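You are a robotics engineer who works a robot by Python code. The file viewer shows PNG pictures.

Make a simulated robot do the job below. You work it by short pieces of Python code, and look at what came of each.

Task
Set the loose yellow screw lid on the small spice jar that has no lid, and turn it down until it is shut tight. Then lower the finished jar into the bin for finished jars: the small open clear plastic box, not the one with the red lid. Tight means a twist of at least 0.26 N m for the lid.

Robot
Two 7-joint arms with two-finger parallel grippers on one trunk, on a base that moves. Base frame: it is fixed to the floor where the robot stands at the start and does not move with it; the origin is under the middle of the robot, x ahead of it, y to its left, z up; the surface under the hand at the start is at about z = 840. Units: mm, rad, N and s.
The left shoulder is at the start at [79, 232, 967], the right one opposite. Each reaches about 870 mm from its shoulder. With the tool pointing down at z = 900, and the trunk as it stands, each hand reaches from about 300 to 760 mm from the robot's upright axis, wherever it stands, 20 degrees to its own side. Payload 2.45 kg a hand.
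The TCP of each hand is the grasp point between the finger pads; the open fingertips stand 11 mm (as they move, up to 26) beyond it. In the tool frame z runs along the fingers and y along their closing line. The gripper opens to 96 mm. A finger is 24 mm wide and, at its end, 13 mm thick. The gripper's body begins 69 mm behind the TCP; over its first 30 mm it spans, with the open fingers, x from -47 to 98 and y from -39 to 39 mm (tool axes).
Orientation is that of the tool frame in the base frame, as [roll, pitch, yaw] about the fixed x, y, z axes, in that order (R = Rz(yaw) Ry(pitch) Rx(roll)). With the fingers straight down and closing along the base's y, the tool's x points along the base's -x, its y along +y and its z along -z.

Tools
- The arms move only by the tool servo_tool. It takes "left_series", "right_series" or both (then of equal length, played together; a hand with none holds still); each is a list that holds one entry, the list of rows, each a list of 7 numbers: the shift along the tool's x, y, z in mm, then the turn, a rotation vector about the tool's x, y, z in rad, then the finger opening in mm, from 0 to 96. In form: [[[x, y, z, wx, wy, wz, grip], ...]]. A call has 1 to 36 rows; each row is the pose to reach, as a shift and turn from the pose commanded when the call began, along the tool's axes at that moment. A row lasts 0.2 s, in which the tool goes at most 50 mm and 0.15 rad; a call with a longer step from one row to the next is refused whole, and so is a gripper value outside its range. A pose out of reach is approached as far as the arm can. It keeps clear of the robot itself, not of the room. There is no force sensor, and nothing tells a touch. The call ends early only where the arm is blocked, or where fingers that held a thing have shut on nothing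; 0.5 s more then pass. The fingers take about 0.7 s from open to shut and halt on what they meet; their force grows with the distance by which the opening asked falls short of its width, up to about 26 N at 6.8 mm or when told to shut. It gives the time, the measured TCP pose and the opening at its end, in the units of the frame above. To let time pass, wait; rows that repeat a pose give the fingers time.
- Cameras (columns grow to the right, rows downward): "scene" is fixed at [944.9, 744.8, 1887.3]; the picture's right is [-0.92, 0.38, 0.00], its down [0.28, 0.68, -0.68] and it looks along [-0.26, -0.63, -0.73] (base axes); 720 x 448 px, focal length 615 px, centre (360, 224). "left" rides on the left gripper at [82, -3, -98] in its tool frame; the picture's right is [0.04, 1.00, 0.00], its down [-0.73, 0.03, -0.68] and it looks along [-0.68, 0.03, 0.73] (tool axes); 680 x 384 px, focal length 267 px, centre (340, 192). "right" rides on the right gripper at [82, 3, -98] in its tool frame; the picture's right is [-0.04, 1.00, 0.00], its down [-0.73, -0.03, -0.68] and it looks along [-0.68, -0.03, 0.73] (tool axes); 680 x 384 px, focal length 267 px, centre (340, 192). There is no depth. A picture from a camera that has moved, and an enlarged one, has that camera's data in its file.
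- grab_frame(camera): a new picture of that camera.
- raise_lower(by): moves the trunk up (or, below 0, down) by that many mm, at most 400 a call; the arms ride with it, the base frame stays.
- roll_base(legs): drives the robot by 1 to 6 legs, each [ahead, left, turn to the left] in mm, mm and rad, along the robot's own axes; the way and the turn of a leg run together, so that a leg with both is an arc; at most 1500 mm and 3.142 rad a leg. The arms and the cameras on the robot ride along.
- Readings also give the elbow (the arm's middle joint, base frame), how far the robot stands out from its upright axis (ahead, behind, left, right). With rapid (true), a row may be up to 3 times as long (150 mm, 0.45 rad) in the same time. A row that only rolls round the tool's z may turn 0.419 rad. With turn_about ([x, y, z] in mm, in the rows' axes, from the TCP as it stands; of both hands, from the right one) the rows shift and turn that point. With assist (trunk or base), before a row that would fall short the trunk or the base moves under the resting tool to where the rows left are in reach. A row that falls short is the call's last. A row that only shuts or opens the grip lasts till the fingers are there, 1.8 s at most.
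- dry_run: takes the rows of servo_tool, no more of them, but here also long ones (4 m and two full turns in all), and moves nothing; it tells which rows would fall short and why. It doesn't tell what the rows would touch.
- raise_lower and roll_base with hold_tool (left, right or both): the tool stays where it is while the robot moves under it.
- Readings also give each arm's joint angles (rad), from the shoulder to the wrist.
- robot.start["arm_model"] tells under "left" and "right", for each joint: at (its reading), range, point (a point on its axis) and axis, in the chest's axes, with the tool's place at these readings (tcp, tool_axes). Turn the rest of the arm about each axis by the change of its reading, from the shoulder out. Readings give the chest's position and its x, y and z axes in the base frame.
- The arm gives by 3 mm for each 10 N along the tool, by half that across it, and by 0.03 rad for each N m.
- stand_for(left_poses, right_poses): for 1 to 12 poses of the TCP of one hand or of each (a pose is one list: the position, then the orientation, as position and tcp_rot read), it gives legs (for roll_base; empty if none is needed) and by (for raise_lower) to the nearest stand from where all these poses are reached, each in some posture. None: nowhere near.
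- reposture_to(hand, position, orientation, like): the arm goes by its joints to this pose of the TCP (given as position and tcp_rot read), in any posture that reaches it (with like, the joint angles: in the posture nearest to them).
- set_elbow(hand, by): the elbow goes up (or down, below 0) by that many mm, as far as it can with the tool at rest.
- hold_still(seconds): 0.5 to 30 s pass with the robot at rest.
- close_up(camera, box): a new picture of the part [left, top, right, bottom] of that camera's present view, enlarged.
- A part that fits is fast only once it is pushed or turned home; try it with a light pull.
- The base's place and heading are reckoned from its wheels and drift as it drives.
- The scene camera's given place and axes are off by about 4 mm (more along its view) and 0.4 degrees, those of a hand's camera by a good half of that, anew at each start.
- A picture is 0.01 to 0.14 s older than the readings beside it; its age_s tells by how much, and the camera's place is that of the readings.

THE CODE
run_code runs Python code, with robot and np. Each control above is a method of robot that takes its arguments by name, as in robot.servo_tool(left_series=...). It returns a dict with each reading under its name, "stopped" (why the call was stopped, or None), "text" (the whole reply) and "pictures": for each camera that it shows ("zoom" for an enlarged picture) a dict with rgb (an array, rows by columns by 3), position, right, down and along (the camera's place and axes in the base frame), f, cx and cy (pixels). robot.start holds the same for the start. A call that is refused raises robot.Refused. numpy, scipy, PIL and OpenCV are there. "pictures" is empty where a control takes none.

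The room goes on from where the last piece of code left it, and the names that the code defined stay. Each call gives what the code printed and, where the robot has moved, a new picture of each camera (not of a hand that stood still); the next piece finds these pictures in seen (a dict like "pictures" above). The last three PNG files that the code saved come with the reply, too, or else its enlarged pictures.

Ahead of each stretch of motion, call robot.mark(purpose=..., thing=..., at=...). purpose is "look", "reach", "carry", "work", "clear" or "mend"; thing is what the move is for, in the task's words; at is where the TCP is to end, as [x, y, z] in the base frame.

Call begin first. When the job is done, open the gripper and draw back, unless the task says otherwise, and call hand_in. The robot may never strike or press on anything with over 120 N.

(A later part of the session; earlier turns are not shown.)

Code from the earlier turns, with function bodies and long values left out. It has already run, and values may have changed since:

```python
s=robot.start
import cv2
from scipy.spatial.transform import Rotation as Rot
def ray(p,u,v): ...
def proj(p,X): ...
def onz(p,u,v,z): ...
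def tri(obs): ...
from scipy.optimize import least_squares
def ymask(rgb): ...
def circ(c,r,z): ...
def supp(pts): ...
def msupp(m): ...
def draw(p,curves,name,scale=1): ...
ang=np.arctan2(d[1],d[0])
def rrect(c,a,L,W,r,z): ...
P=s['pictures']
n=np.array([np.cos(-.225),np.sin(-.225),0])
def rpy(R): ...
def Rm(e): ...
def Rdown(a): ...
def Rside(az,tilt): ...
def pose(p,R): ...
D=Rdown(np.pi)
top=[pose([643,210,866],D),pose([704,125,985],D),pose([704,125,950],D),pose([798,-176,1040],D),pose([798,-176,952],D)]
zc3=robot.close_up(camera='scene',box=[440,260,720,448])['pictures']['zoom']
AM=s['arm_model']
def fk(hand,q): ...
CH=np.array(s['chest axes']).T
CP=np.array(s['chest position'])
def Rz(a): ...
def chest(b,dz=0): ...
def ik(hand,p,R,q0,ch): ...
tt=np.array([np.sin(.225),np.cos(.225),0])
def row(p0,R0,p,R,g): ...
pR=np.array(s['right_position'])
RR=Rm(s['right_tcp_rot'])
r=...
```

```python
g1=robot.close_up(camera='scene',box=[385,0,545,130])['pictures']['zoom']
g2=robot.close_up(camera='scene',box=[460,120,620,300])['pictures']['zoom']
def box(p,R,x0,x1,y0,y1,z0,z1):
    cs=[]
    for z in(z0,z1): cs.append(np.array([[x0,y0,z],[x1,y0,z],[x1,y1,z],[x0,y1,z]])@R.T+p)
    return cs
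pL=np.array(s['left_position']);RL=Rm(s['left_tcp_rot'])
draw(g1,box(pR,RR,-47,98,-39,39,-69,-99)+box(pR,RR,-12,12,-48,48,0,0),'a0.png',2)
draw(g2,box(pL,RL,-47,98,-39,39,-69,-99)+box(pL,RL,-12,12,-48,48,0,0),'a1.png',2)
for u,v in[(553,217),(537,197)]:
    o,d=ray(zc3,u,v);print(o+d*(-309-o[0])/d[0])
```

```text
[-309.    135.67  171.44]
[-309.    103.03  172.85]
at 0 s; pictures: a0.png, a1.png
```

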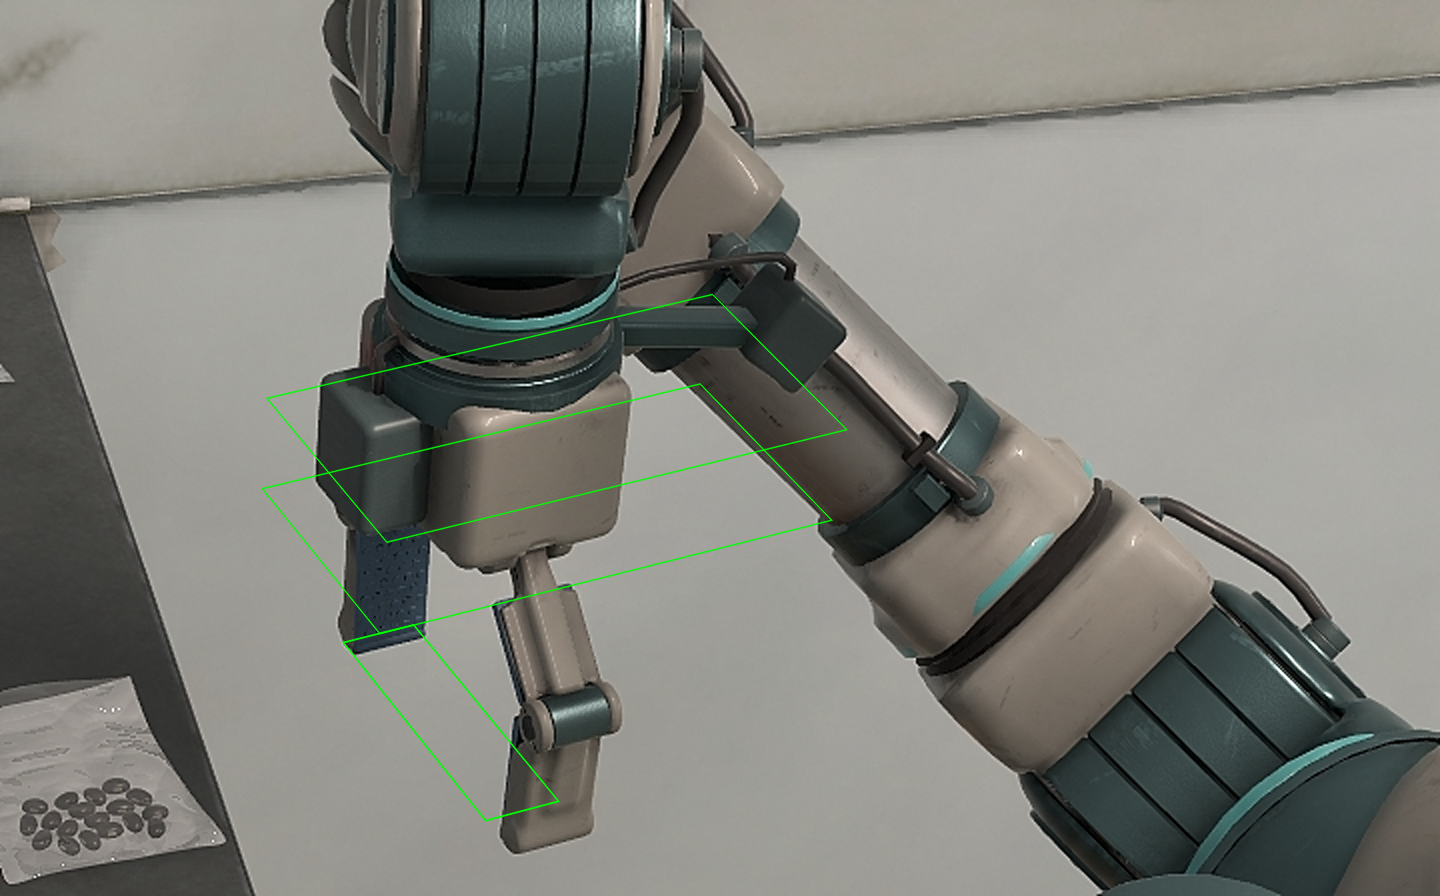

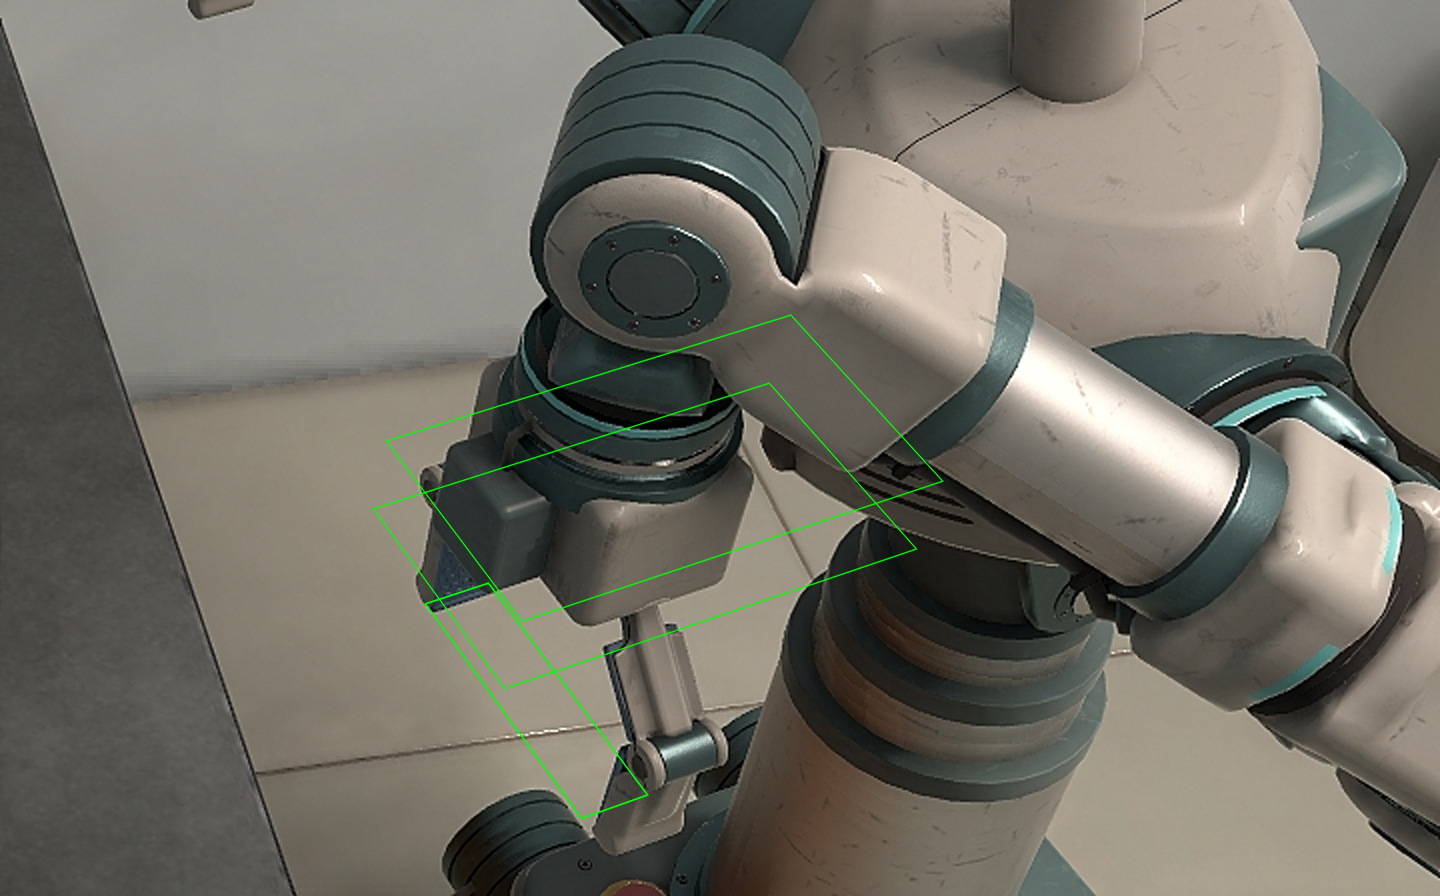

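```python
from scipy.interpolate import PchipInterpolator, CubicSpline
def ease(N,a=.3):
    t=np.linspace(0,1,2001);v=np.minimum(1,np.minimum(t,1-t)/a);v=np.sin(v*np.pi/2)**1.3
    c=np.cumsum(v);c/=c[-1];return np.interp(np.arange(1,N+1)/N,t,c)
def bez(Ps,u):
    Ps=[np.asarray(p,float) for p in Ps];t=np.linspace(0,1,400)[:,None];Q=[np.tile(p,(400,1)) for p in Ps]
    while len(Q)>1: Q=[(1-t)*a+t*b for a,b in zip(Q[:-1],Q[1:])]
    Q=Q[0];L=np.r_[0,np.cumsum(np.linalg.norm(np.diff(Q,axis=0),axis=1))]
    if L[-1]<1e-6: return np.tile(Ps[0],(len(u),1))
    return np.c_[[np.interp(u*L[-1],L,Q[:,k]) for k in range(3)]].T
def path(Ps,R0,R1,g0,g1,N,a=.3):
    u=ease(N,a);X=bez(Ps,u);w=Rot.from_matrix(R0.T@R1).as_rotvec()
    return [(X[i],R0@Rot.from_rotvec(w*u[i]).as_matrix(),g0+(g1-g0)*u[i]) for i in range(N)]
def rows(c,tr): return [[row(c[0],c[1],p,R,g) for p,R,g in tr]]
def steps(c,tr):
    L=[c]+list(tr);return max(np.linalg.norm(a[0]-b[0]) for a,b in zip(L,L[1:])),max(Rot.from_matrix(a[1].T@b[1]).magnitude() for a,b in zip(L,L[1:]))
off=np.array([120,140,0.])
JAR=np.array([705,124.5,880.]);LID=np.array([643,209.5,866.])
A0=np.radians(200)
for az in(-1.35,-1.5,-1.65):
    RS=Rside(az,.22)
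    pre=JAR-off-RS[:,2]*215
    tr=path([pL,pre],RL,RS,96,96,24,.2)+path([pre,JAR-off],RS,RS,96,96,8)
    print(az,steps((pL,RL),tr),robot.dry_run(left_series=rows((pL,RL),tr))['text'])
    q=np.array(s['left_joint angles'])
    for i,(p,R,g) in enumerate(tr):
        q,e,el=ik('left',p,R,q,chest((0,0,0)))
        if i%6==5 or i==31: print('   ',q,round(e,1),el)
tr=path([pR,LID-off],RR,Rdown(A0),96,60,8)+path([LID-off,JAR-off+[0,0,100]],Rdown(A0),Rdown(A0),60,60,4)+[(JAR-off+[0,0,70],Rdown(A0-a),40) for a in np.arange(0,5.7,.4)]
tr+=[(np.array(p)-off,Rdown(A0-5.4),40) for p in[(715,60,1030),(780,-184,1035),(785,-182,952)]]
print(robot.dry_run(right_series=rows((pR,RR),tr))['text'])
```

```text
-1.35 (np.float64(35.79058733301094), 0.10608836839796076) every row is in reach
    [ 2.65  0.72 -1.88  1.33 -0.73  1.89 -2.12] 0.0 [ 280.57  437.4  1157.99]
    [ 2.5   0.9  -1.92  1.45 -0.49  1.57 -1.76] 0.0 [ 275.62  482.55 1100.69]
    [ 2.33  1.1  -1.95  1.68 -0.3   1.1  -1.52] 0.0 [ 244.35  526.51 1039.17]
    [ 2.2   1.22 -1.97  1.86 -0.12  0.73 -1.49] 0.0 [ 220.93  544.63 1004.09]
    [ 2.03  0.8  -1.89  1.81  0.03  0.35 -1.62] 0.0 [ 338.22  457.75 1000.81]
    [ 1.99  0.7  -1.87  1.77  0.05  0.3  -1.64] 0.0 [358.76 432.58 995.2 ]
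-1.5 (np.float64(35.790587333010954), 0.1009420931538949) every row is in reach
    [ 2.64  0.69 -1.89  1.28 -0.74  1.92 -2.17] 0.0 [ 287.39  429.33 1159.16]
    [ 2.46  0.81 -1.92  1.31 -0.47  1.68 -1.84] 0.0 [ 296.98  461.86 1104.7 ]
    [ 2.29  0.97 -1.95  1.46 -0.23  1.29 -1.63] 0.0 [ 281.72  500.12 1046.51]
    [ 2.15  1.07 -1.96  1.6  -0.04  0.99 -1.59] 0.0 [ 265.58  519.33 1010.82]
    [ 2.03  0.74 -1.92  1.66  0.07  0.59 -1.67] 0.0 [ 350.82  441.77 1004.51]
    [ 1.99  0.66 -1.88  1.64  0.05  0.53 -1.66] 0.0 [367.35 419.95 995.62]
-1.65 (np.float64(35.79058733301086), 0.09598856371139212) every row is in reach
    [ 2.63  0.66 -1.89  1.24 -0.75  1.95 -2.21] 0.0 [ 294.29  420.58 1160.34]
    [ 2.43  0.72 -1.92  1.16 -0.46  1.79 -1.93] 0.0 [ 318.9   437.07 1107.38]
    [ 2.23  0.82 -1.94  1.21 -0.19  1.5  -1.72] 0.0 [ 321.14  464.27 1049.05]
    [ 2.1   0.89 -1.95  1.3   0.01  1.25 -1.65] 0.0 [ 313.92  481.18 1011.99]
    [ 1.94  0.68 -1.8   1.5  -0.06  0.83 -1.6 ] 0.0 [365.1  424.69 984.46]
    [ 1.93  0.61 -1.8   1.5  -0.05  0.76 -1.61] 0.0 [377.56 404.99 981.45]
right hand would fall short: row 22, 23, 24, 25, 26, 27, 28, 29, 30 (row 22: joint 6, 7 at its end (1 is at the shoulder); short by 2.0 mm and 2.094 rad; another posture of the arm reaches the last pose; with assist the robot looks for a place from which the rows are in reach)
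at 0 s; pictures: scene
```

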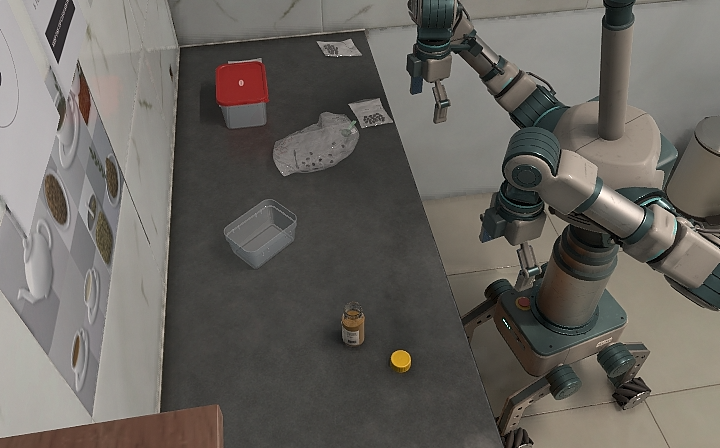

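```python
def rows(c,tr):
    out=[];prev=np.zeros(3)
    for p,R,g in tr:
        r=row(c[0],c[1],p,R,float(g));w=np.array(r[3:6]);m=np.linalg.norm(w)
        if m>1e-6:
            w=min([w/m*(m+2*np.pi*k) for k in(-1,0,1)],key=lambda x:np.linalg.norm(x-prev))
        prev=w;r[3:6]=[float(v) for v in w];out.append(r)
    return [out]
print(robot.dry_run(right_series=rows((pR,RR),tr))['text'])
for a in (3.5,4.5):
    t2=tr[:12]+[(JAR-off+[0,0,70],Rdown(A0-b),40) for b in np.linspace(0,a,10)]+[(np.array(p)-off,Rdown(A0-a),40) for p in[(715,60,1030),(780,-184,1035),(785,-182,952),(798,-176,952)]]
    print(robot.dry_run(right_series=rows((pR,RR),t2))['text'])
```

```text
every row is in reach
every row is in reach
every row is in reach
at 0 s; pictures: scene
```

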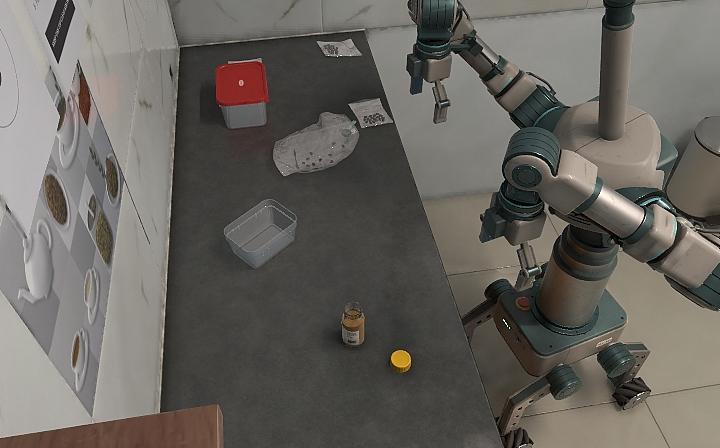

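```python
robot.mark(purpose='reach',thing='yellow screw lid',at=[float(v) for v in pR+off])
r=robot.roll_base(legs=[[120,140,0]]);print(r['text']);last=r
```

```text
time_s: 2.1
left_position: [612.3, 393.4, 1128.5]
left_tcp_rot: [-3.141, -0.003, -3.137]
left_grip_width: 95.8
left_joint angles: [2.751, 0.665, -1.829, 1.351, -0.944, 2.011, -2.403]
left_elbow: [382.4, 563.3, 1191.3]
right_position: [535.8, -31.8, 1122.5]
right_tcp_rot: [-3.14, -0.001, -3.137]
right_grip_width: 96.0
right_joint angles: [2.67, 0.656, -1.543, 1.63, -0.848, 2.011, -1.99]
right_elbow: [394.7, -277.6, 1178.6]
trunk travel left (down, up): [-140.0, 427.0]
robot x, y, heading: [116.7, 141.0, -0.001]
stands out: [549.0, 303.0, 498.0, 485.0]
chest position: [181.4, 140.0, 972.7]
chest axes: [[0.9571, 0.0032, -0.2896], [-0.0036, 1.0, -0.0009], [0.2896, 0.0019, 0.9571]]
at 2 s; pictures: scene, right, left
```

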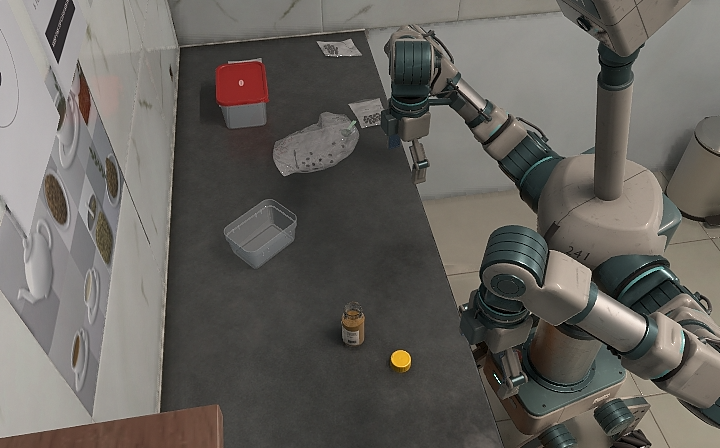

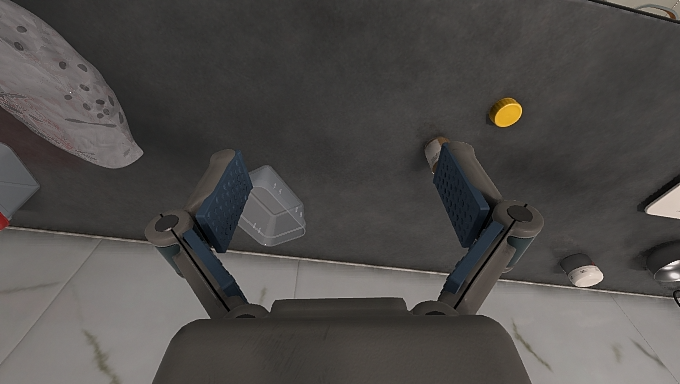

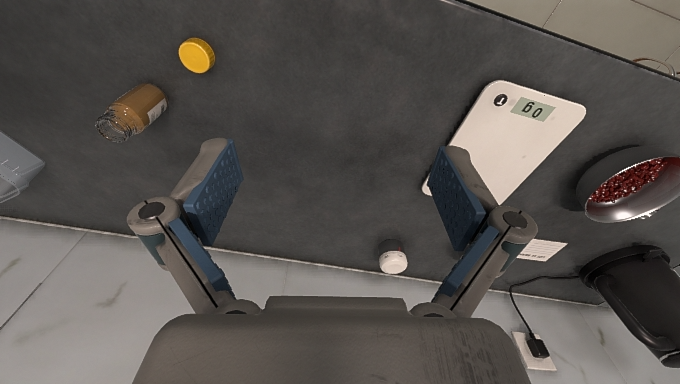

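```python
def zoom(cam,box): return robot.close_up(camera=cam,box=box)['pictures']['zoom']
def lidpts(q,z0,r=19.5,h=17.9): return np.r_[circ(q,r,z0),circ(q,r-.3,z0+h-1.5),circ(q,r-1.8,z0+h)]
b1=zoom('right',[470,82,540,142]);b2=zoom('left',[165,25,230,85]);b3=zoom('left',[85,75,180,150]);b4=zoom('right',[215,155,325,255])
for p in(b1,b2):
    S=msupp(ymask(p['rgb']))
    r=least_squares(lambda q: supp(proj(p,lidpts(q,840,q[2],q[3])))-S,[642,210,20,19]);print(r.x,np.std(r.fun))
SS=[msupp(ymask(p['rgb'])) for p in(b1,b2)]
r=least_squares(lambda q: np.concatenate([supp(proj(p,lidpts(q,q[4],q[2],q[3])))-S for p,S in zip((b1,b2),SS)]),[642,210,20,19,840]);print(r.x,np.std(r.fun))
print('scale',[onz(seen['left'],u,v,855) for u,v in [(487,80),(422,190)]])
J=[706,123.5]
draw(b3,[circ(J,17,940),circ(J,21.7,843),circ(J,21.7,912)],'a0.png',2)
draw(b4,[rrect(np.array([798,-176]),ang,146,96,18,910),rrect(np.array([798,-176]),ang,122,72,10,840)],'a1.png',2)
```

```text
[645.16 209.    19.45  17.29] 0.847863914565088
[642.31 207.99  19.32  18.31] 0.5551717883526595
[643.06 207.8   19.4   17.26 841.33] 3.9817608259297477
scale [array([653.48, 595.03, 855.  ]), array([857.15, 557.7 , 855.  ])]
at 2 s; pictures: a0.png, a1.png
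```

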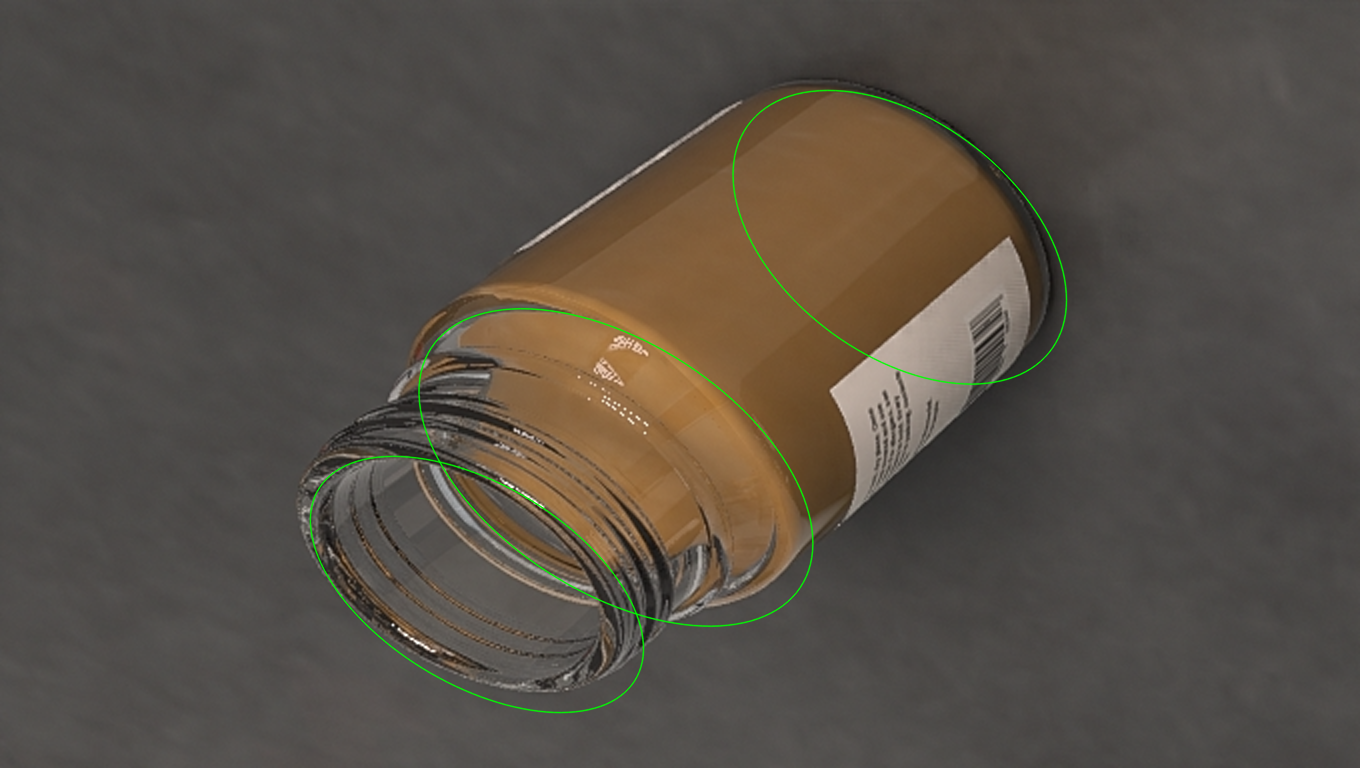

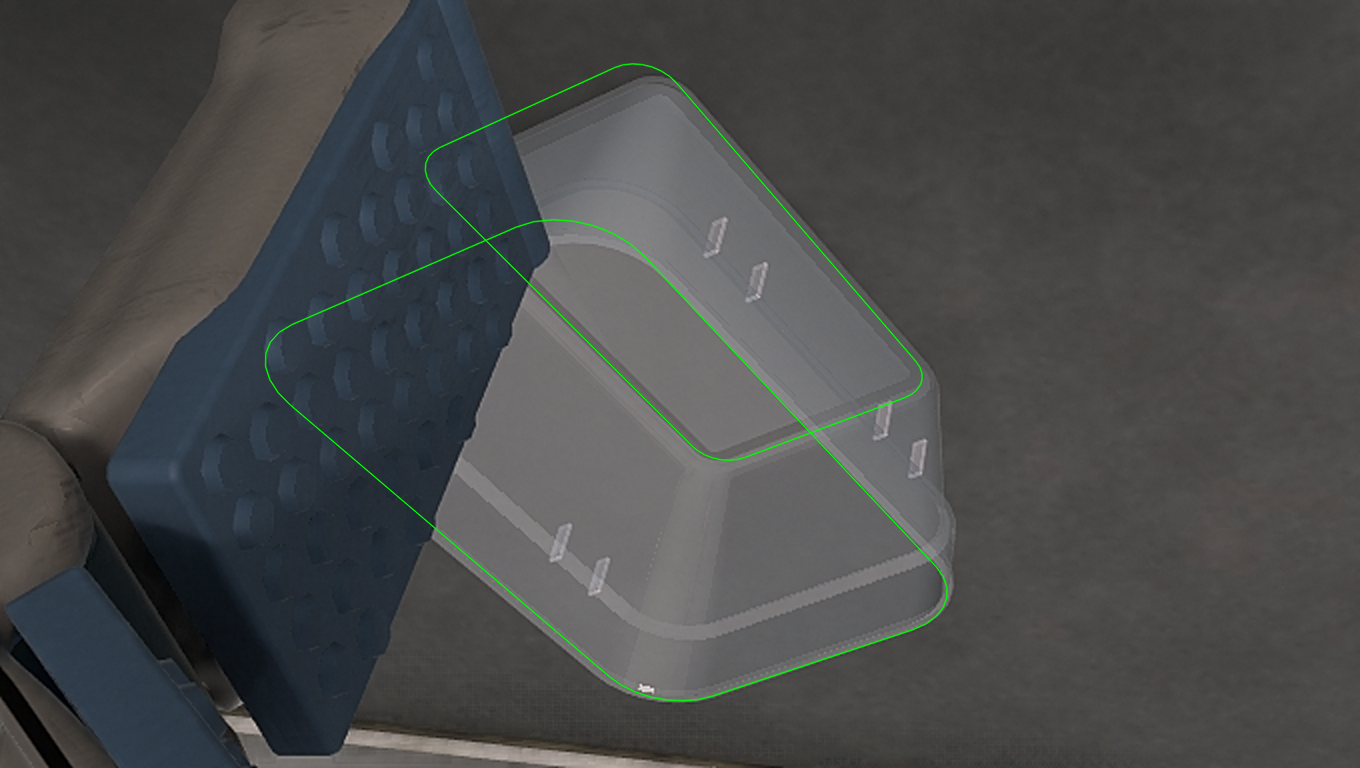

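```python
cmd={h:(np.array(last[h+'_position']),Rm(last[h+'_tcp_rot'])) for h in('left','right')}
def go(left=None,right=None,**k):
    global last
    a={}
    for h,t in(('left',left),('right',right)):
        if t is not None: a[h+'_series']=rows(cmd[h],t)
    d=robot.dry_run(**a)['text']
    if 'every row' not in d: print(d);raise RuntimeError('dry run')
    last=robot.servo_tool(**a,**k);print(last['text'],'\nstopped',last['stopped'])
    for h,t in(('left',left),('right',right)):
        if t is not None: cmd[h]=(np.array(t[-1][0]),t[-1][1])
    for h in cmd:
        print(h,'err',np.array(last[h+'_position'])-cmd[h][0],1000*Rot.from_matrix(Rm(last[h+'_tcp_rot'])@cmd[h][1].T).as_rotvec(),'mrad')
    return last
JAR=np.array([704.5,123,880.]);LID=np.array([644,208.5,866.])
RS=Rside(-1.5,.22);RD=Rdown(A0)
preL=JAR-RS[:,2]*225;preR=LID+[0,0,50]
N=22
tl=path([cmd['left'][0],preL+[-15,60,40],preL],cmd['left'][1],RS,96,96,N,.25)
trr=path([cmd['right'][0],preR+[-5,-15,130],preR],cmd['right'][1],RD,96,60,N,.3)
print(steps(cmd['left'],tl),steps(cmd['right'],trr))
robot.mark(purpose='reach',thing='yellow screw lid',at=preR.tolist())
go(left=tl,right=trr);
```

```text
(np.float64(13.055318376574814), 0.11557123012933877) (np.float64(21.358749487210826), 0.02085251828260577)
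time_s: 7.6
left_position: [689.0, 339.6, 931.2]
left_tcp_rot: [3.139, -1.353, -1.499]
left_grip_width: 95.8
left_joint angles: [2.155, 1.082, -1.937, 1.609, -0.059, 1.0, -1.566]
left_elbow: [373.9, 659.7, 1009.3]
right_position: [642.2, 206.9, 916.6]
right_tcp_rot: [-3.14, -0.006, -2.797]
right_grip_width: 60.2
right_joint angles: [2.271, 0.073, -1.655, 1.34, -1.162, 1.614, -2.224]
right_elbow: [515.3, -88.8, 1103.0]
left joints allow a turn about the tool's z of: [1.571, -4.887]
right joints allow a turn about the tool's z of: [5.76, -0.698]
trunk travel left (down, up): [-140.0, 427.0]
robot x, y, heading: [115.4, 138.2, 0.006]
stands out: [638.0, 303.0, 598.0, 296.0]
chest position: [183.1, 140.8, 970.2]
chest axes: [[0.9567, 0.0026, -0.2912], [-0.0035, 1.0, -0.0026], [0.2912, 0.0035, 0.9567]] 
stopped None
left err [ 0.03 -2.43  2.1 ] [-2.24  0.4  -1.53] mrad
right err [-1.8 -1.6  0.6] [-3.54  5.1  -4.47] mrad
at 8 s; pictures: scene, right, left
```

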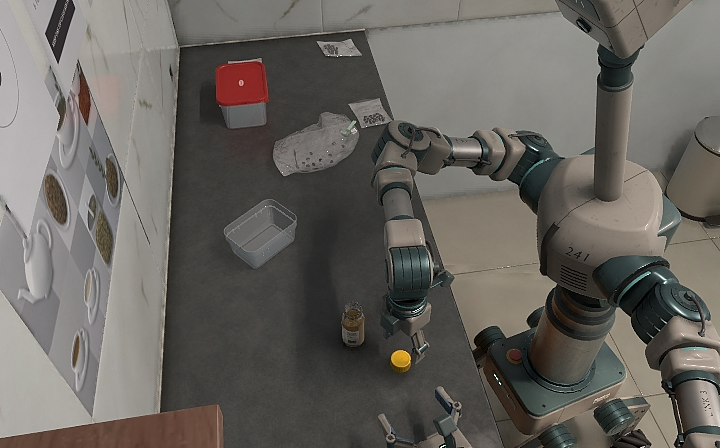

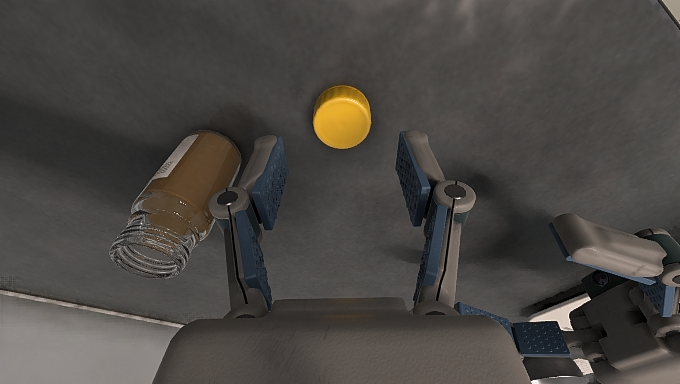

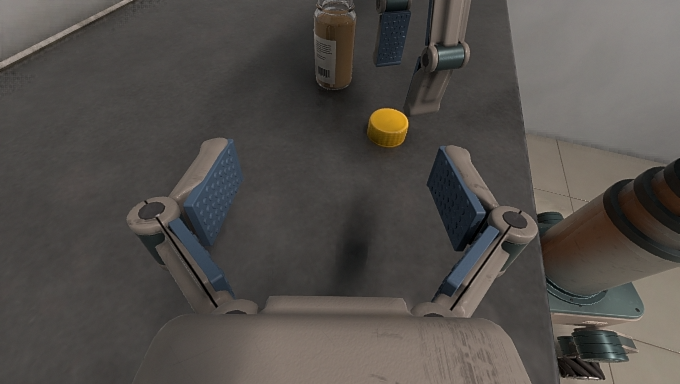

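```python
c1=zoom('right',[250,70,440,180]);c2=zoom('left',[300,0,480,155]);c3=zoom('right',[100,120,250,285]);c4=zoom('left',[355,85,445,152])
for p in(c1,c4):
    S=msupp(ymask(p['rgb']))
    r=least_squares(lambda q: supp(proj(p,lidpts(q,840,q[2],q[3])))-S,[642,210,20,19]);print(r.x,np.std(r.fun))
SS=[msupp(ymask(p['rgb'])) for p in(c1,c4)]
r=least_squares(lambda q: np.concatenate([supp(proj(p,lidpts(q,q[4],q[2],q[3])))-S for p,S in zip((c1,c4),SS)]),[642,210,20,19,840]);print(r.x,np.std(r.fun))
def meas(h): return np.array(last[h+'_position']),Rm(last[h+'_tcp_rot'])
p,R=meas('right')
pads=[np.array([[-12,y,-18],[12,y,-18],[12,y,20],[-12,y,20]])@R.T+p for y in(-30.1,30.1)]
J=[704.5,123]
jc=[circ(J,17,940),circ(J,21.7,843),circ(J,21.7,912)]
draw(c1,pads,'a0.png',2);draw(c2,pads+jc,'a1.png',2);draw(c3,jc,'a2.png',2)
```

```text
[642.31 209.19  19.25  17.27] 0.5667860738413595
[646.97 206.53  19.6   18.13] 0.8215388850909896
[645.07 208.01  19.65  17.3  839.97] 10.12378332858899
at 8 s; pictures: a0.png, a1.png, a2.png
```

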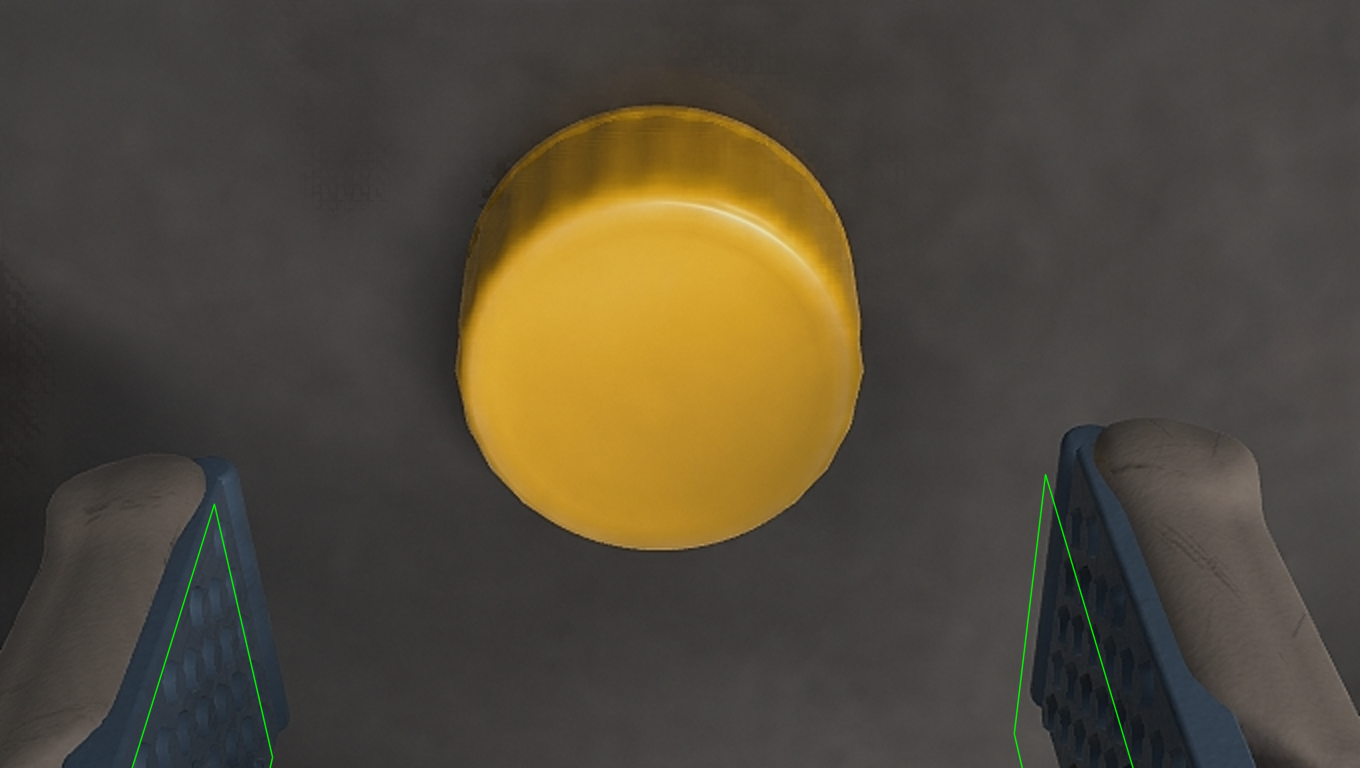

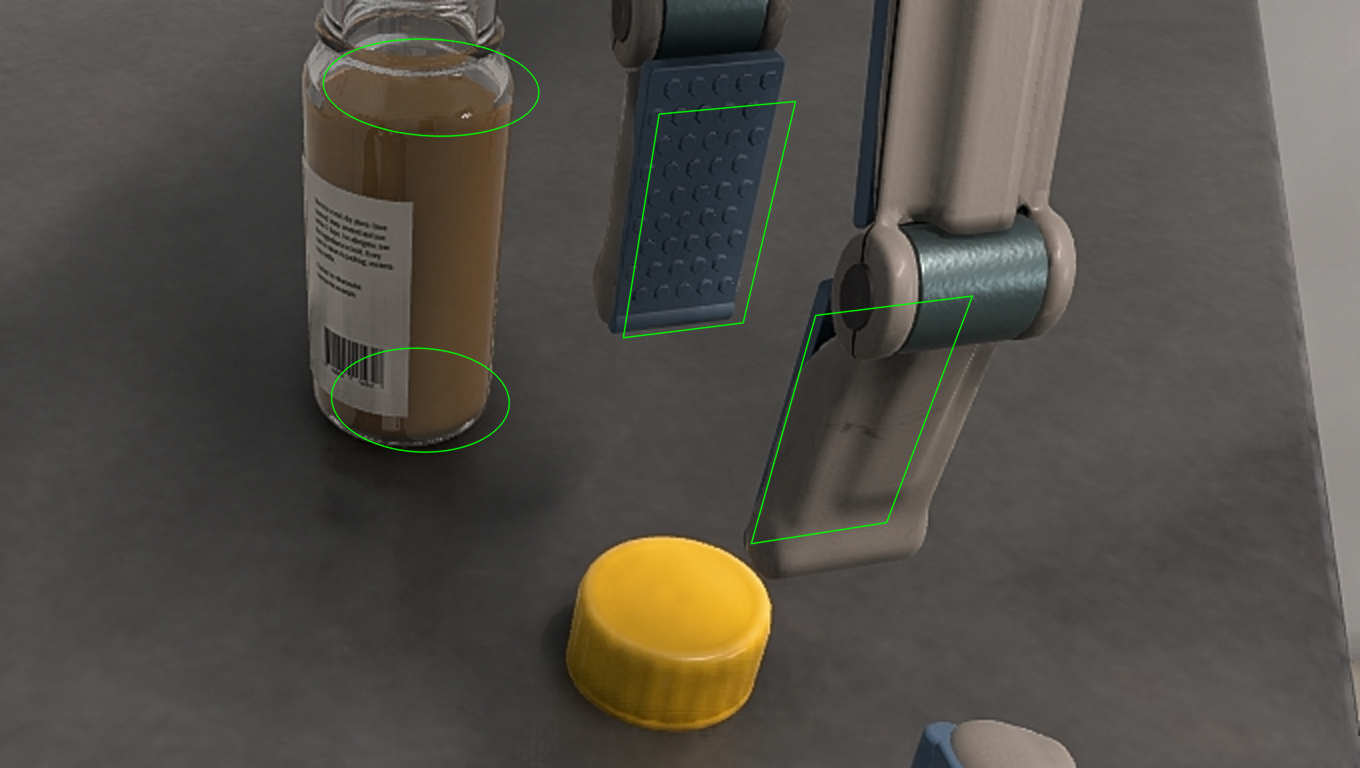

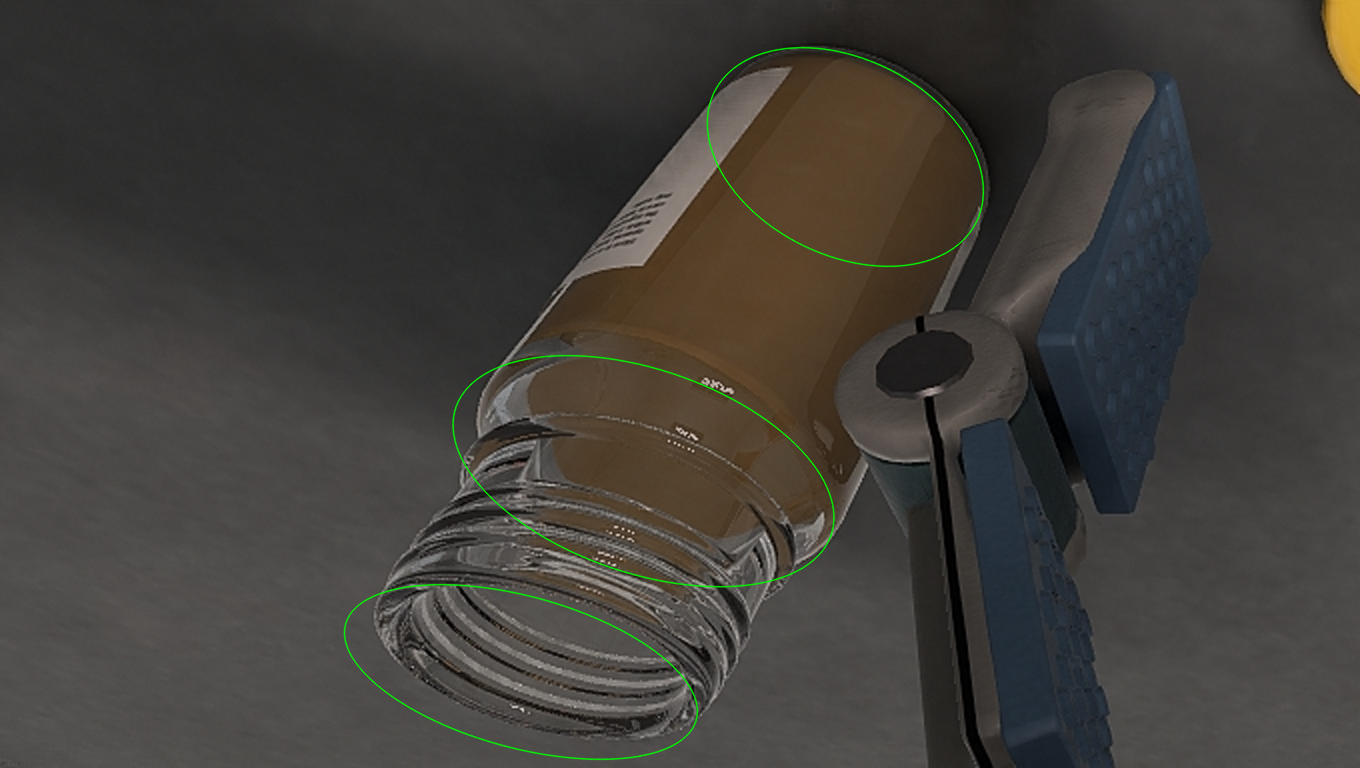

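```python
g=cmd['right'][0]+[2.7,1.8,-49.7]
robot.mark(purpose='reach',thing='yellow screw lid',at=g.tolist())
t=path([cmd['right'][0],g+[0,0,25],g],RD,RD,60,52,6,.4)+[(g,RD,0)]
go(right=t)
d1=zoom('right',[255,115,425,225]);d2=zoom('left',[335,65,455,155])
```

```text
time_s: 10.3
left_position: [689.2, 339.7, 931.0]
left_tcp_rot: [3.139, -1.353, -1.499]
left_grip_width: 95.8
left_joint angles: [2.159, 1.084, -1.937, 1.611, -0.059, 1.0, -1.562]
left_elbow: [374.2, 662.5, 1012.8]
right_position: [647.2, 209.1, 866.5]
right_tcp_rot: [-3.141, -0.001, -2.793]
right_grip_width: 38.8
right_joint angles: [2.215, 0.075, -1.714, 1.384, -1.208, 1.525, -2.21]
right_elbow: [522.9, -88.1, 1082.9]
right joints allow a turn about the tool's z of: [5.76, -0.698]
trunk travel left (down, up): [-140.0, 427.0]
robot x, y, heading: [115.4, 138.2, 0.006]
stands out: [639.0, 303.0, 598.0, 296.0]
chest position: [184.4, 140.4, 970.7]
chest axes: [[0.956, 0.0025, -0.2933], [-0.0035, 1.0, -0.0026], [0.2933, 0.0035, 0.956]] 
stopped None
left err [ 0.23 -2.33  1.9 ] [-2.24  0.4  -1.53] mrad
right err [ 0.5 -1.2  0.2] [-0.9   0.74 -0.47] mrad
at 10 s; pictures: scene, right, 057_zoom.png, 058_zoom.png
```

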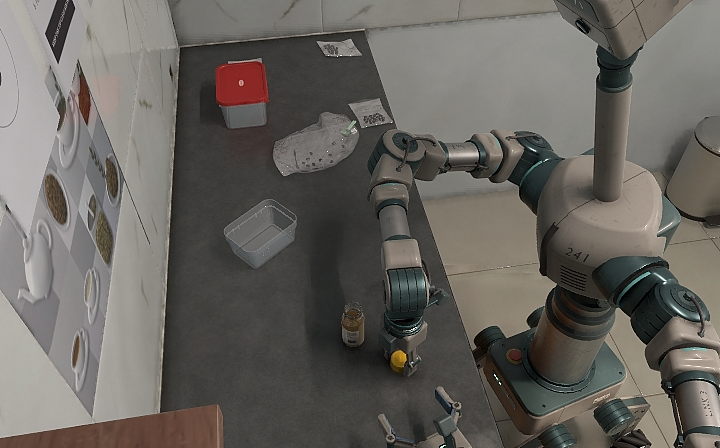

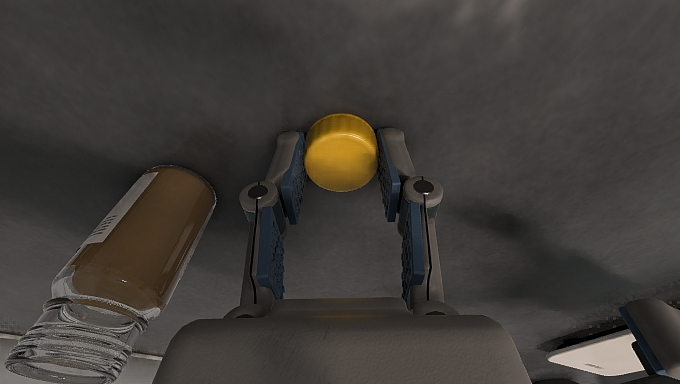

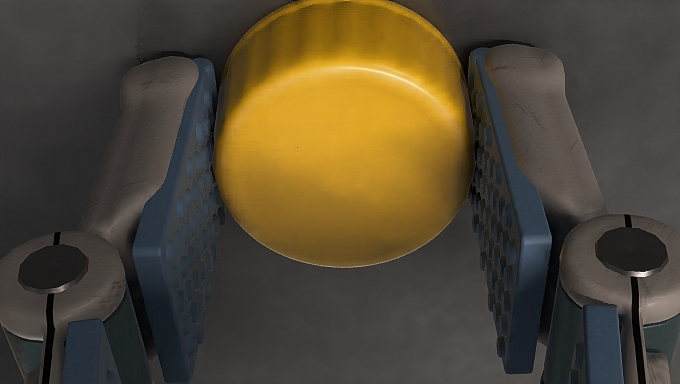

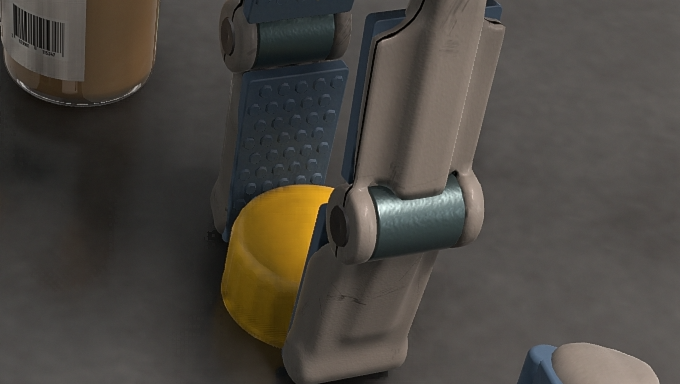

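```python
def toolcam(p,h):
    P0,R=meas(h);q=dict(p);q['position']=R.T@(p['position']-P0)
    for k in('right','down','along'): q[k]=R.T@p[k]
    return q
d1=zoom('right',[255,100,425,210]);t1=toolcam(d1,'right');print({k:v for k,v in t1.items() if k!='rgb'})
S=msupp(ymask(d1['rgb']))
def lidT(q): # x,y,z bottom,r,h in the tool frame
    return np.r_[circ(q,q[3],q[2]),circ(q,q[3]-.3,q[2]-q[4]+1.5),circ(q,q[3]-1.8,q[2]-q[4])]
for rr in(19.3,19.5,19.7):
    r=least_squares(lambda q: supp(proj(t1,lidT([q[0],q[1],q[2],rr,q[3]])))-S,[0,0,26,18]);print(rr,r.x,np.std(r.fun))
pads=[np.array([[-12,y,-21],[12,y,-21],[12,y,24],[-12,y,24]]) for y in(-19.4,19.4)]
draw(t1,pads,'a0.png',2)
d3=zoom('left',[180,120,500,260]);t3=toolcam(d3,'left');print({k:v for k,v in t3.items() if k!='rgb'})
draw(t3,[np.array([[-12,y,-34],[12,y,-34],[12,y,11],[-12,y,11]]) for y in(-47.9,47.9)],'a1.png',2)
d4=zoom('left',[290,0,380,100])
J=[709.7,121.5]
draw(d4,[circ(J,21.7,844),circ(J,21.7,880),circ(J,21.7,910)],'a2.png',2)
```

```text
{'position': array([ 82.91,   4.82, -97.32]), 'right': array([-0.04,  1.  , -0.  ]), 'down': array([-0.73, -0.03, -0.68]), 'along': array([-0.68, -0.03,  0.73]), 'f': 932.1, 'cx': 340.0, 'cy': 321.2, 'age_s': 0.051}
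19.3 [ 0.13  2.1  31.97 19.7 ] 1.76457716064894
19.5 [-0.73  2.07 33.33 19.89] 1.767755691643508
19.7 [-1.6   2.04 34.68 20.08] 1.770875505533889
{'position': array([ 80.75,  -2.06, -97.9 ]), 'right': array([0.04, 1.  , 0.  ]), 'down': array([-0.73,  0.03, -0.68]), 'along': array([-0.68,  0.03,  0.73]), 'f': 567.4, 'cx': 340.0, 'cy': 196.2, 'age_s': 0.044}
at 10 s; pictures: a0.png, a1.png, a2.png
```

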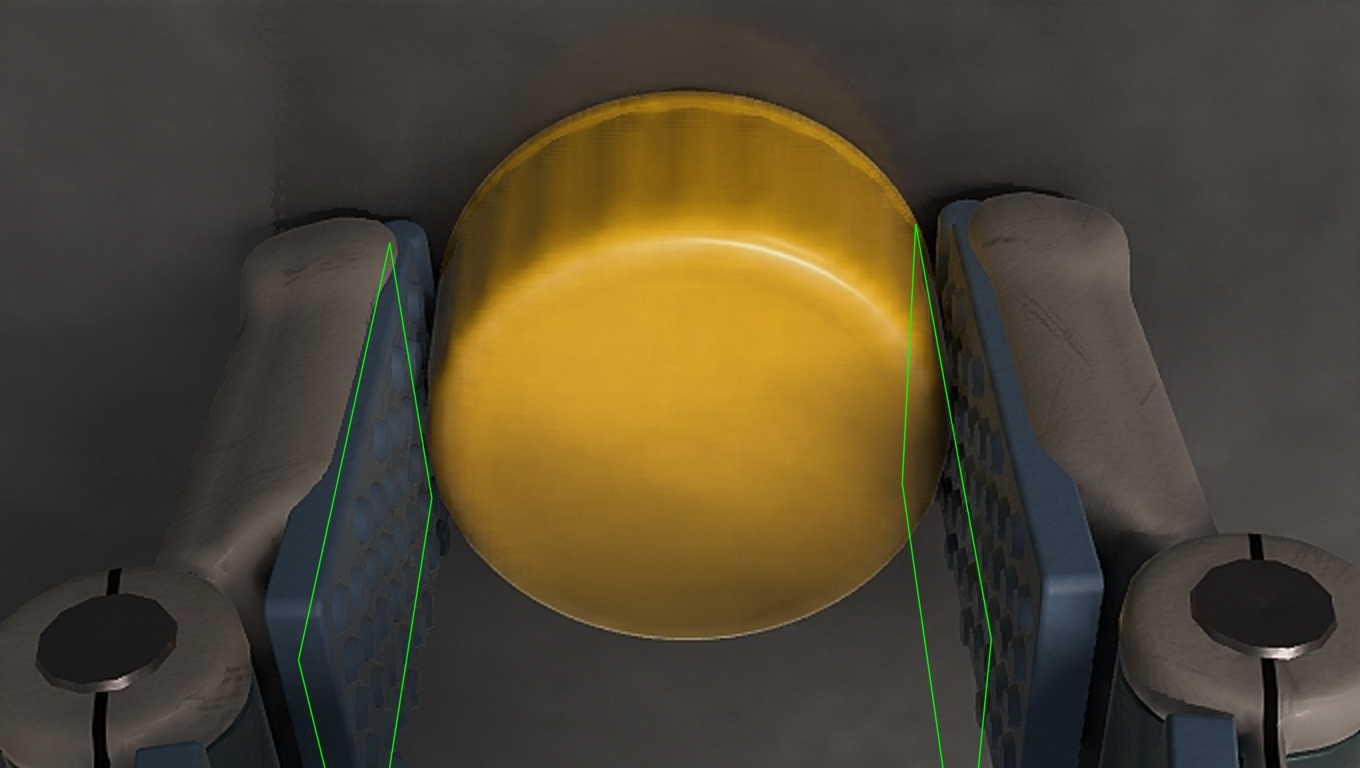

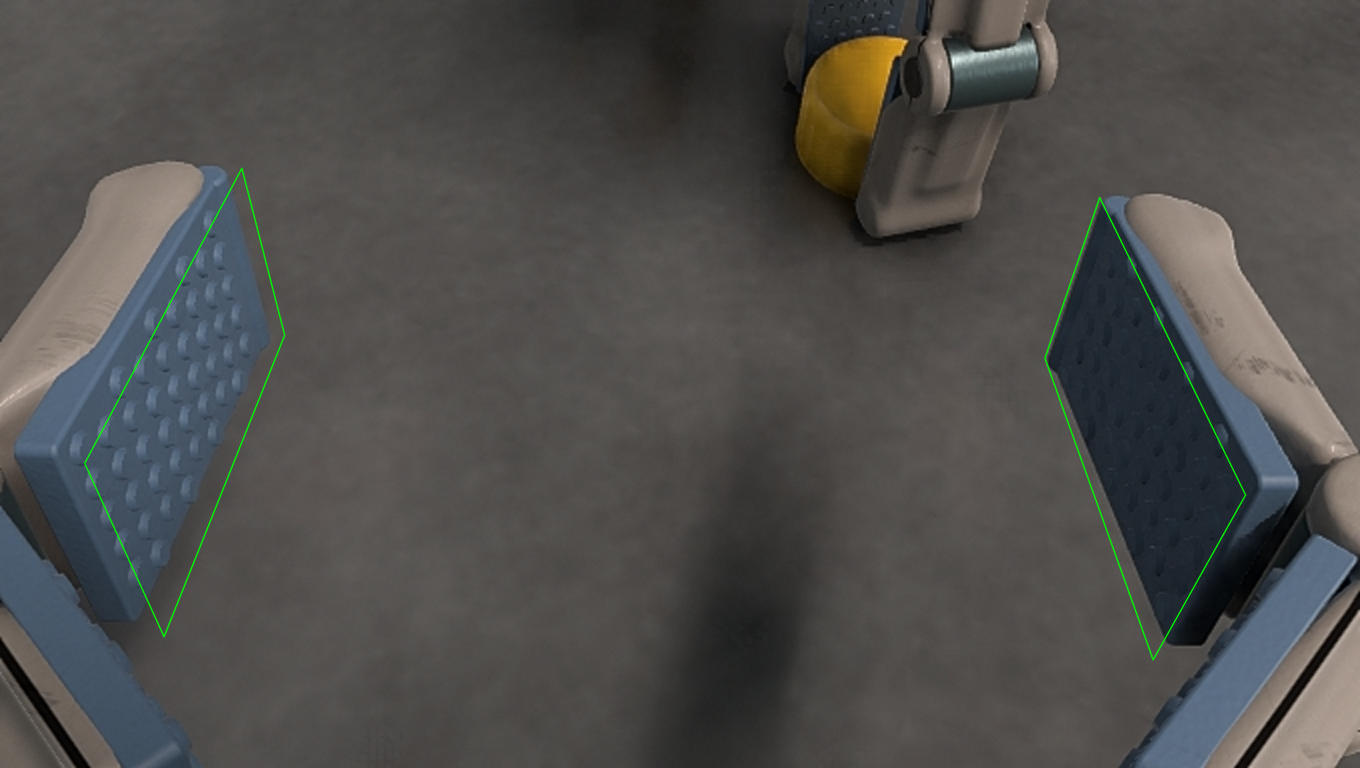

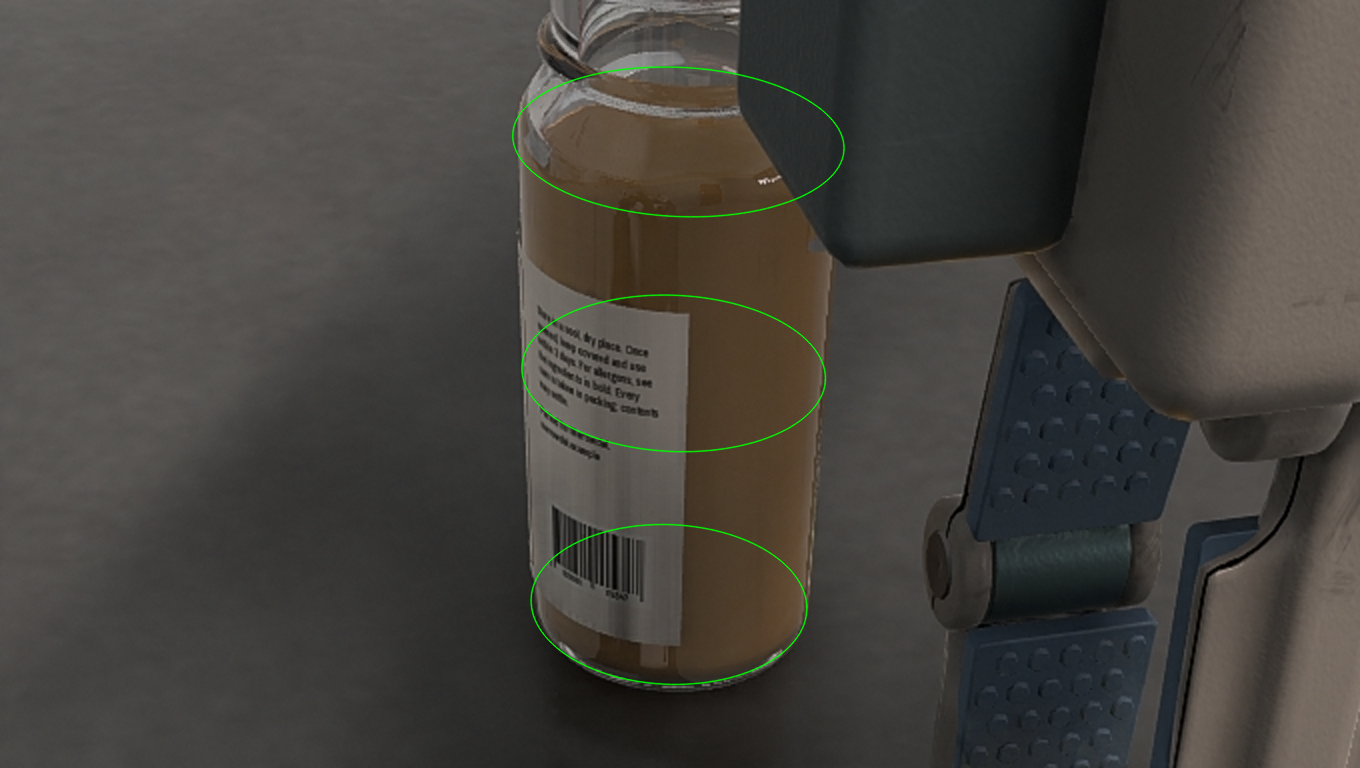

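```python
LOFF=np.array([1.1,0,0])
JL=np.array([708.6,123.8,879.]);JR=np.array([708.4,124.5,995.])
p0=cmd['right'][0];hov=JR-RD@LOFF
N=16
trr=path([p0,p0+[0,0,110],p0+[10,-15,145],hov],RD,RD,0,0,12,.3);trr+=[trr[-1]]*(N-12)
tl=[(cmd['left'][0],RS,96)]*3+path([cmd['left'][0],JL],RS,RS,96,64,N-3,.35)
def cloud(p,R,g):
    w=max(g,39)/2
    bs=[(-15,15,w,w+22,-69,24),(-15,15,-w-22,-w,-69,24),(-47,32,-42,42,-150,-69),(30,108,-18,18,-125,-86),(-55,55,-55,55,-260,-150)]
    if g==0: bs.append((-20,20,-20,20,8,27))
    return np.vstack([np.array(np.meshgrid(np.linspace(b[0],b[1],7),np.linspace(b[2],b[3],7),np.linspace(b[4],b[5],9))).reshape(3,-1).T for b in bs])@R.T+p
from scipy.spatial import cKDTree
gap=[cKDTree(cloud(*a)).query(cloud(*b))[0].min() for a,b in zip(tl,trr)];print(np.array(gap))
print([(round(np.linalg.norm(p[:2]-JR[:2])),round(p[2]-26.5-939)) for p,_,_ in trr])
assert min(gap)>25
robot.mark(purpose='carry',thing='yellow screw lid',at=hov.tolist())
go(left=tl,right=trr);
```

```text
[54.91 56.37 58.46 57.47 51.21 43.15 48.35 58.67 64.79 66.67 67.61 65.56
 44.06 27.41 18.1  15.69]
[(106, -96), (106, -84), (105, -64), (103, -41), (99, -19), (92, 3), (78, 21), (57, 31), (34, 33), (15, 32), (3, 30), (1, 30), (1, 30), (1, 30), (1, 30), (1, 30)]
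Traceback (most recent call last):
  File "code17", line 16, in <module>
    assert min(gap)>25
           ^^^^^^^^^^^
AssertionError
at 10 s; pictures: none, as the robot has not moved
```

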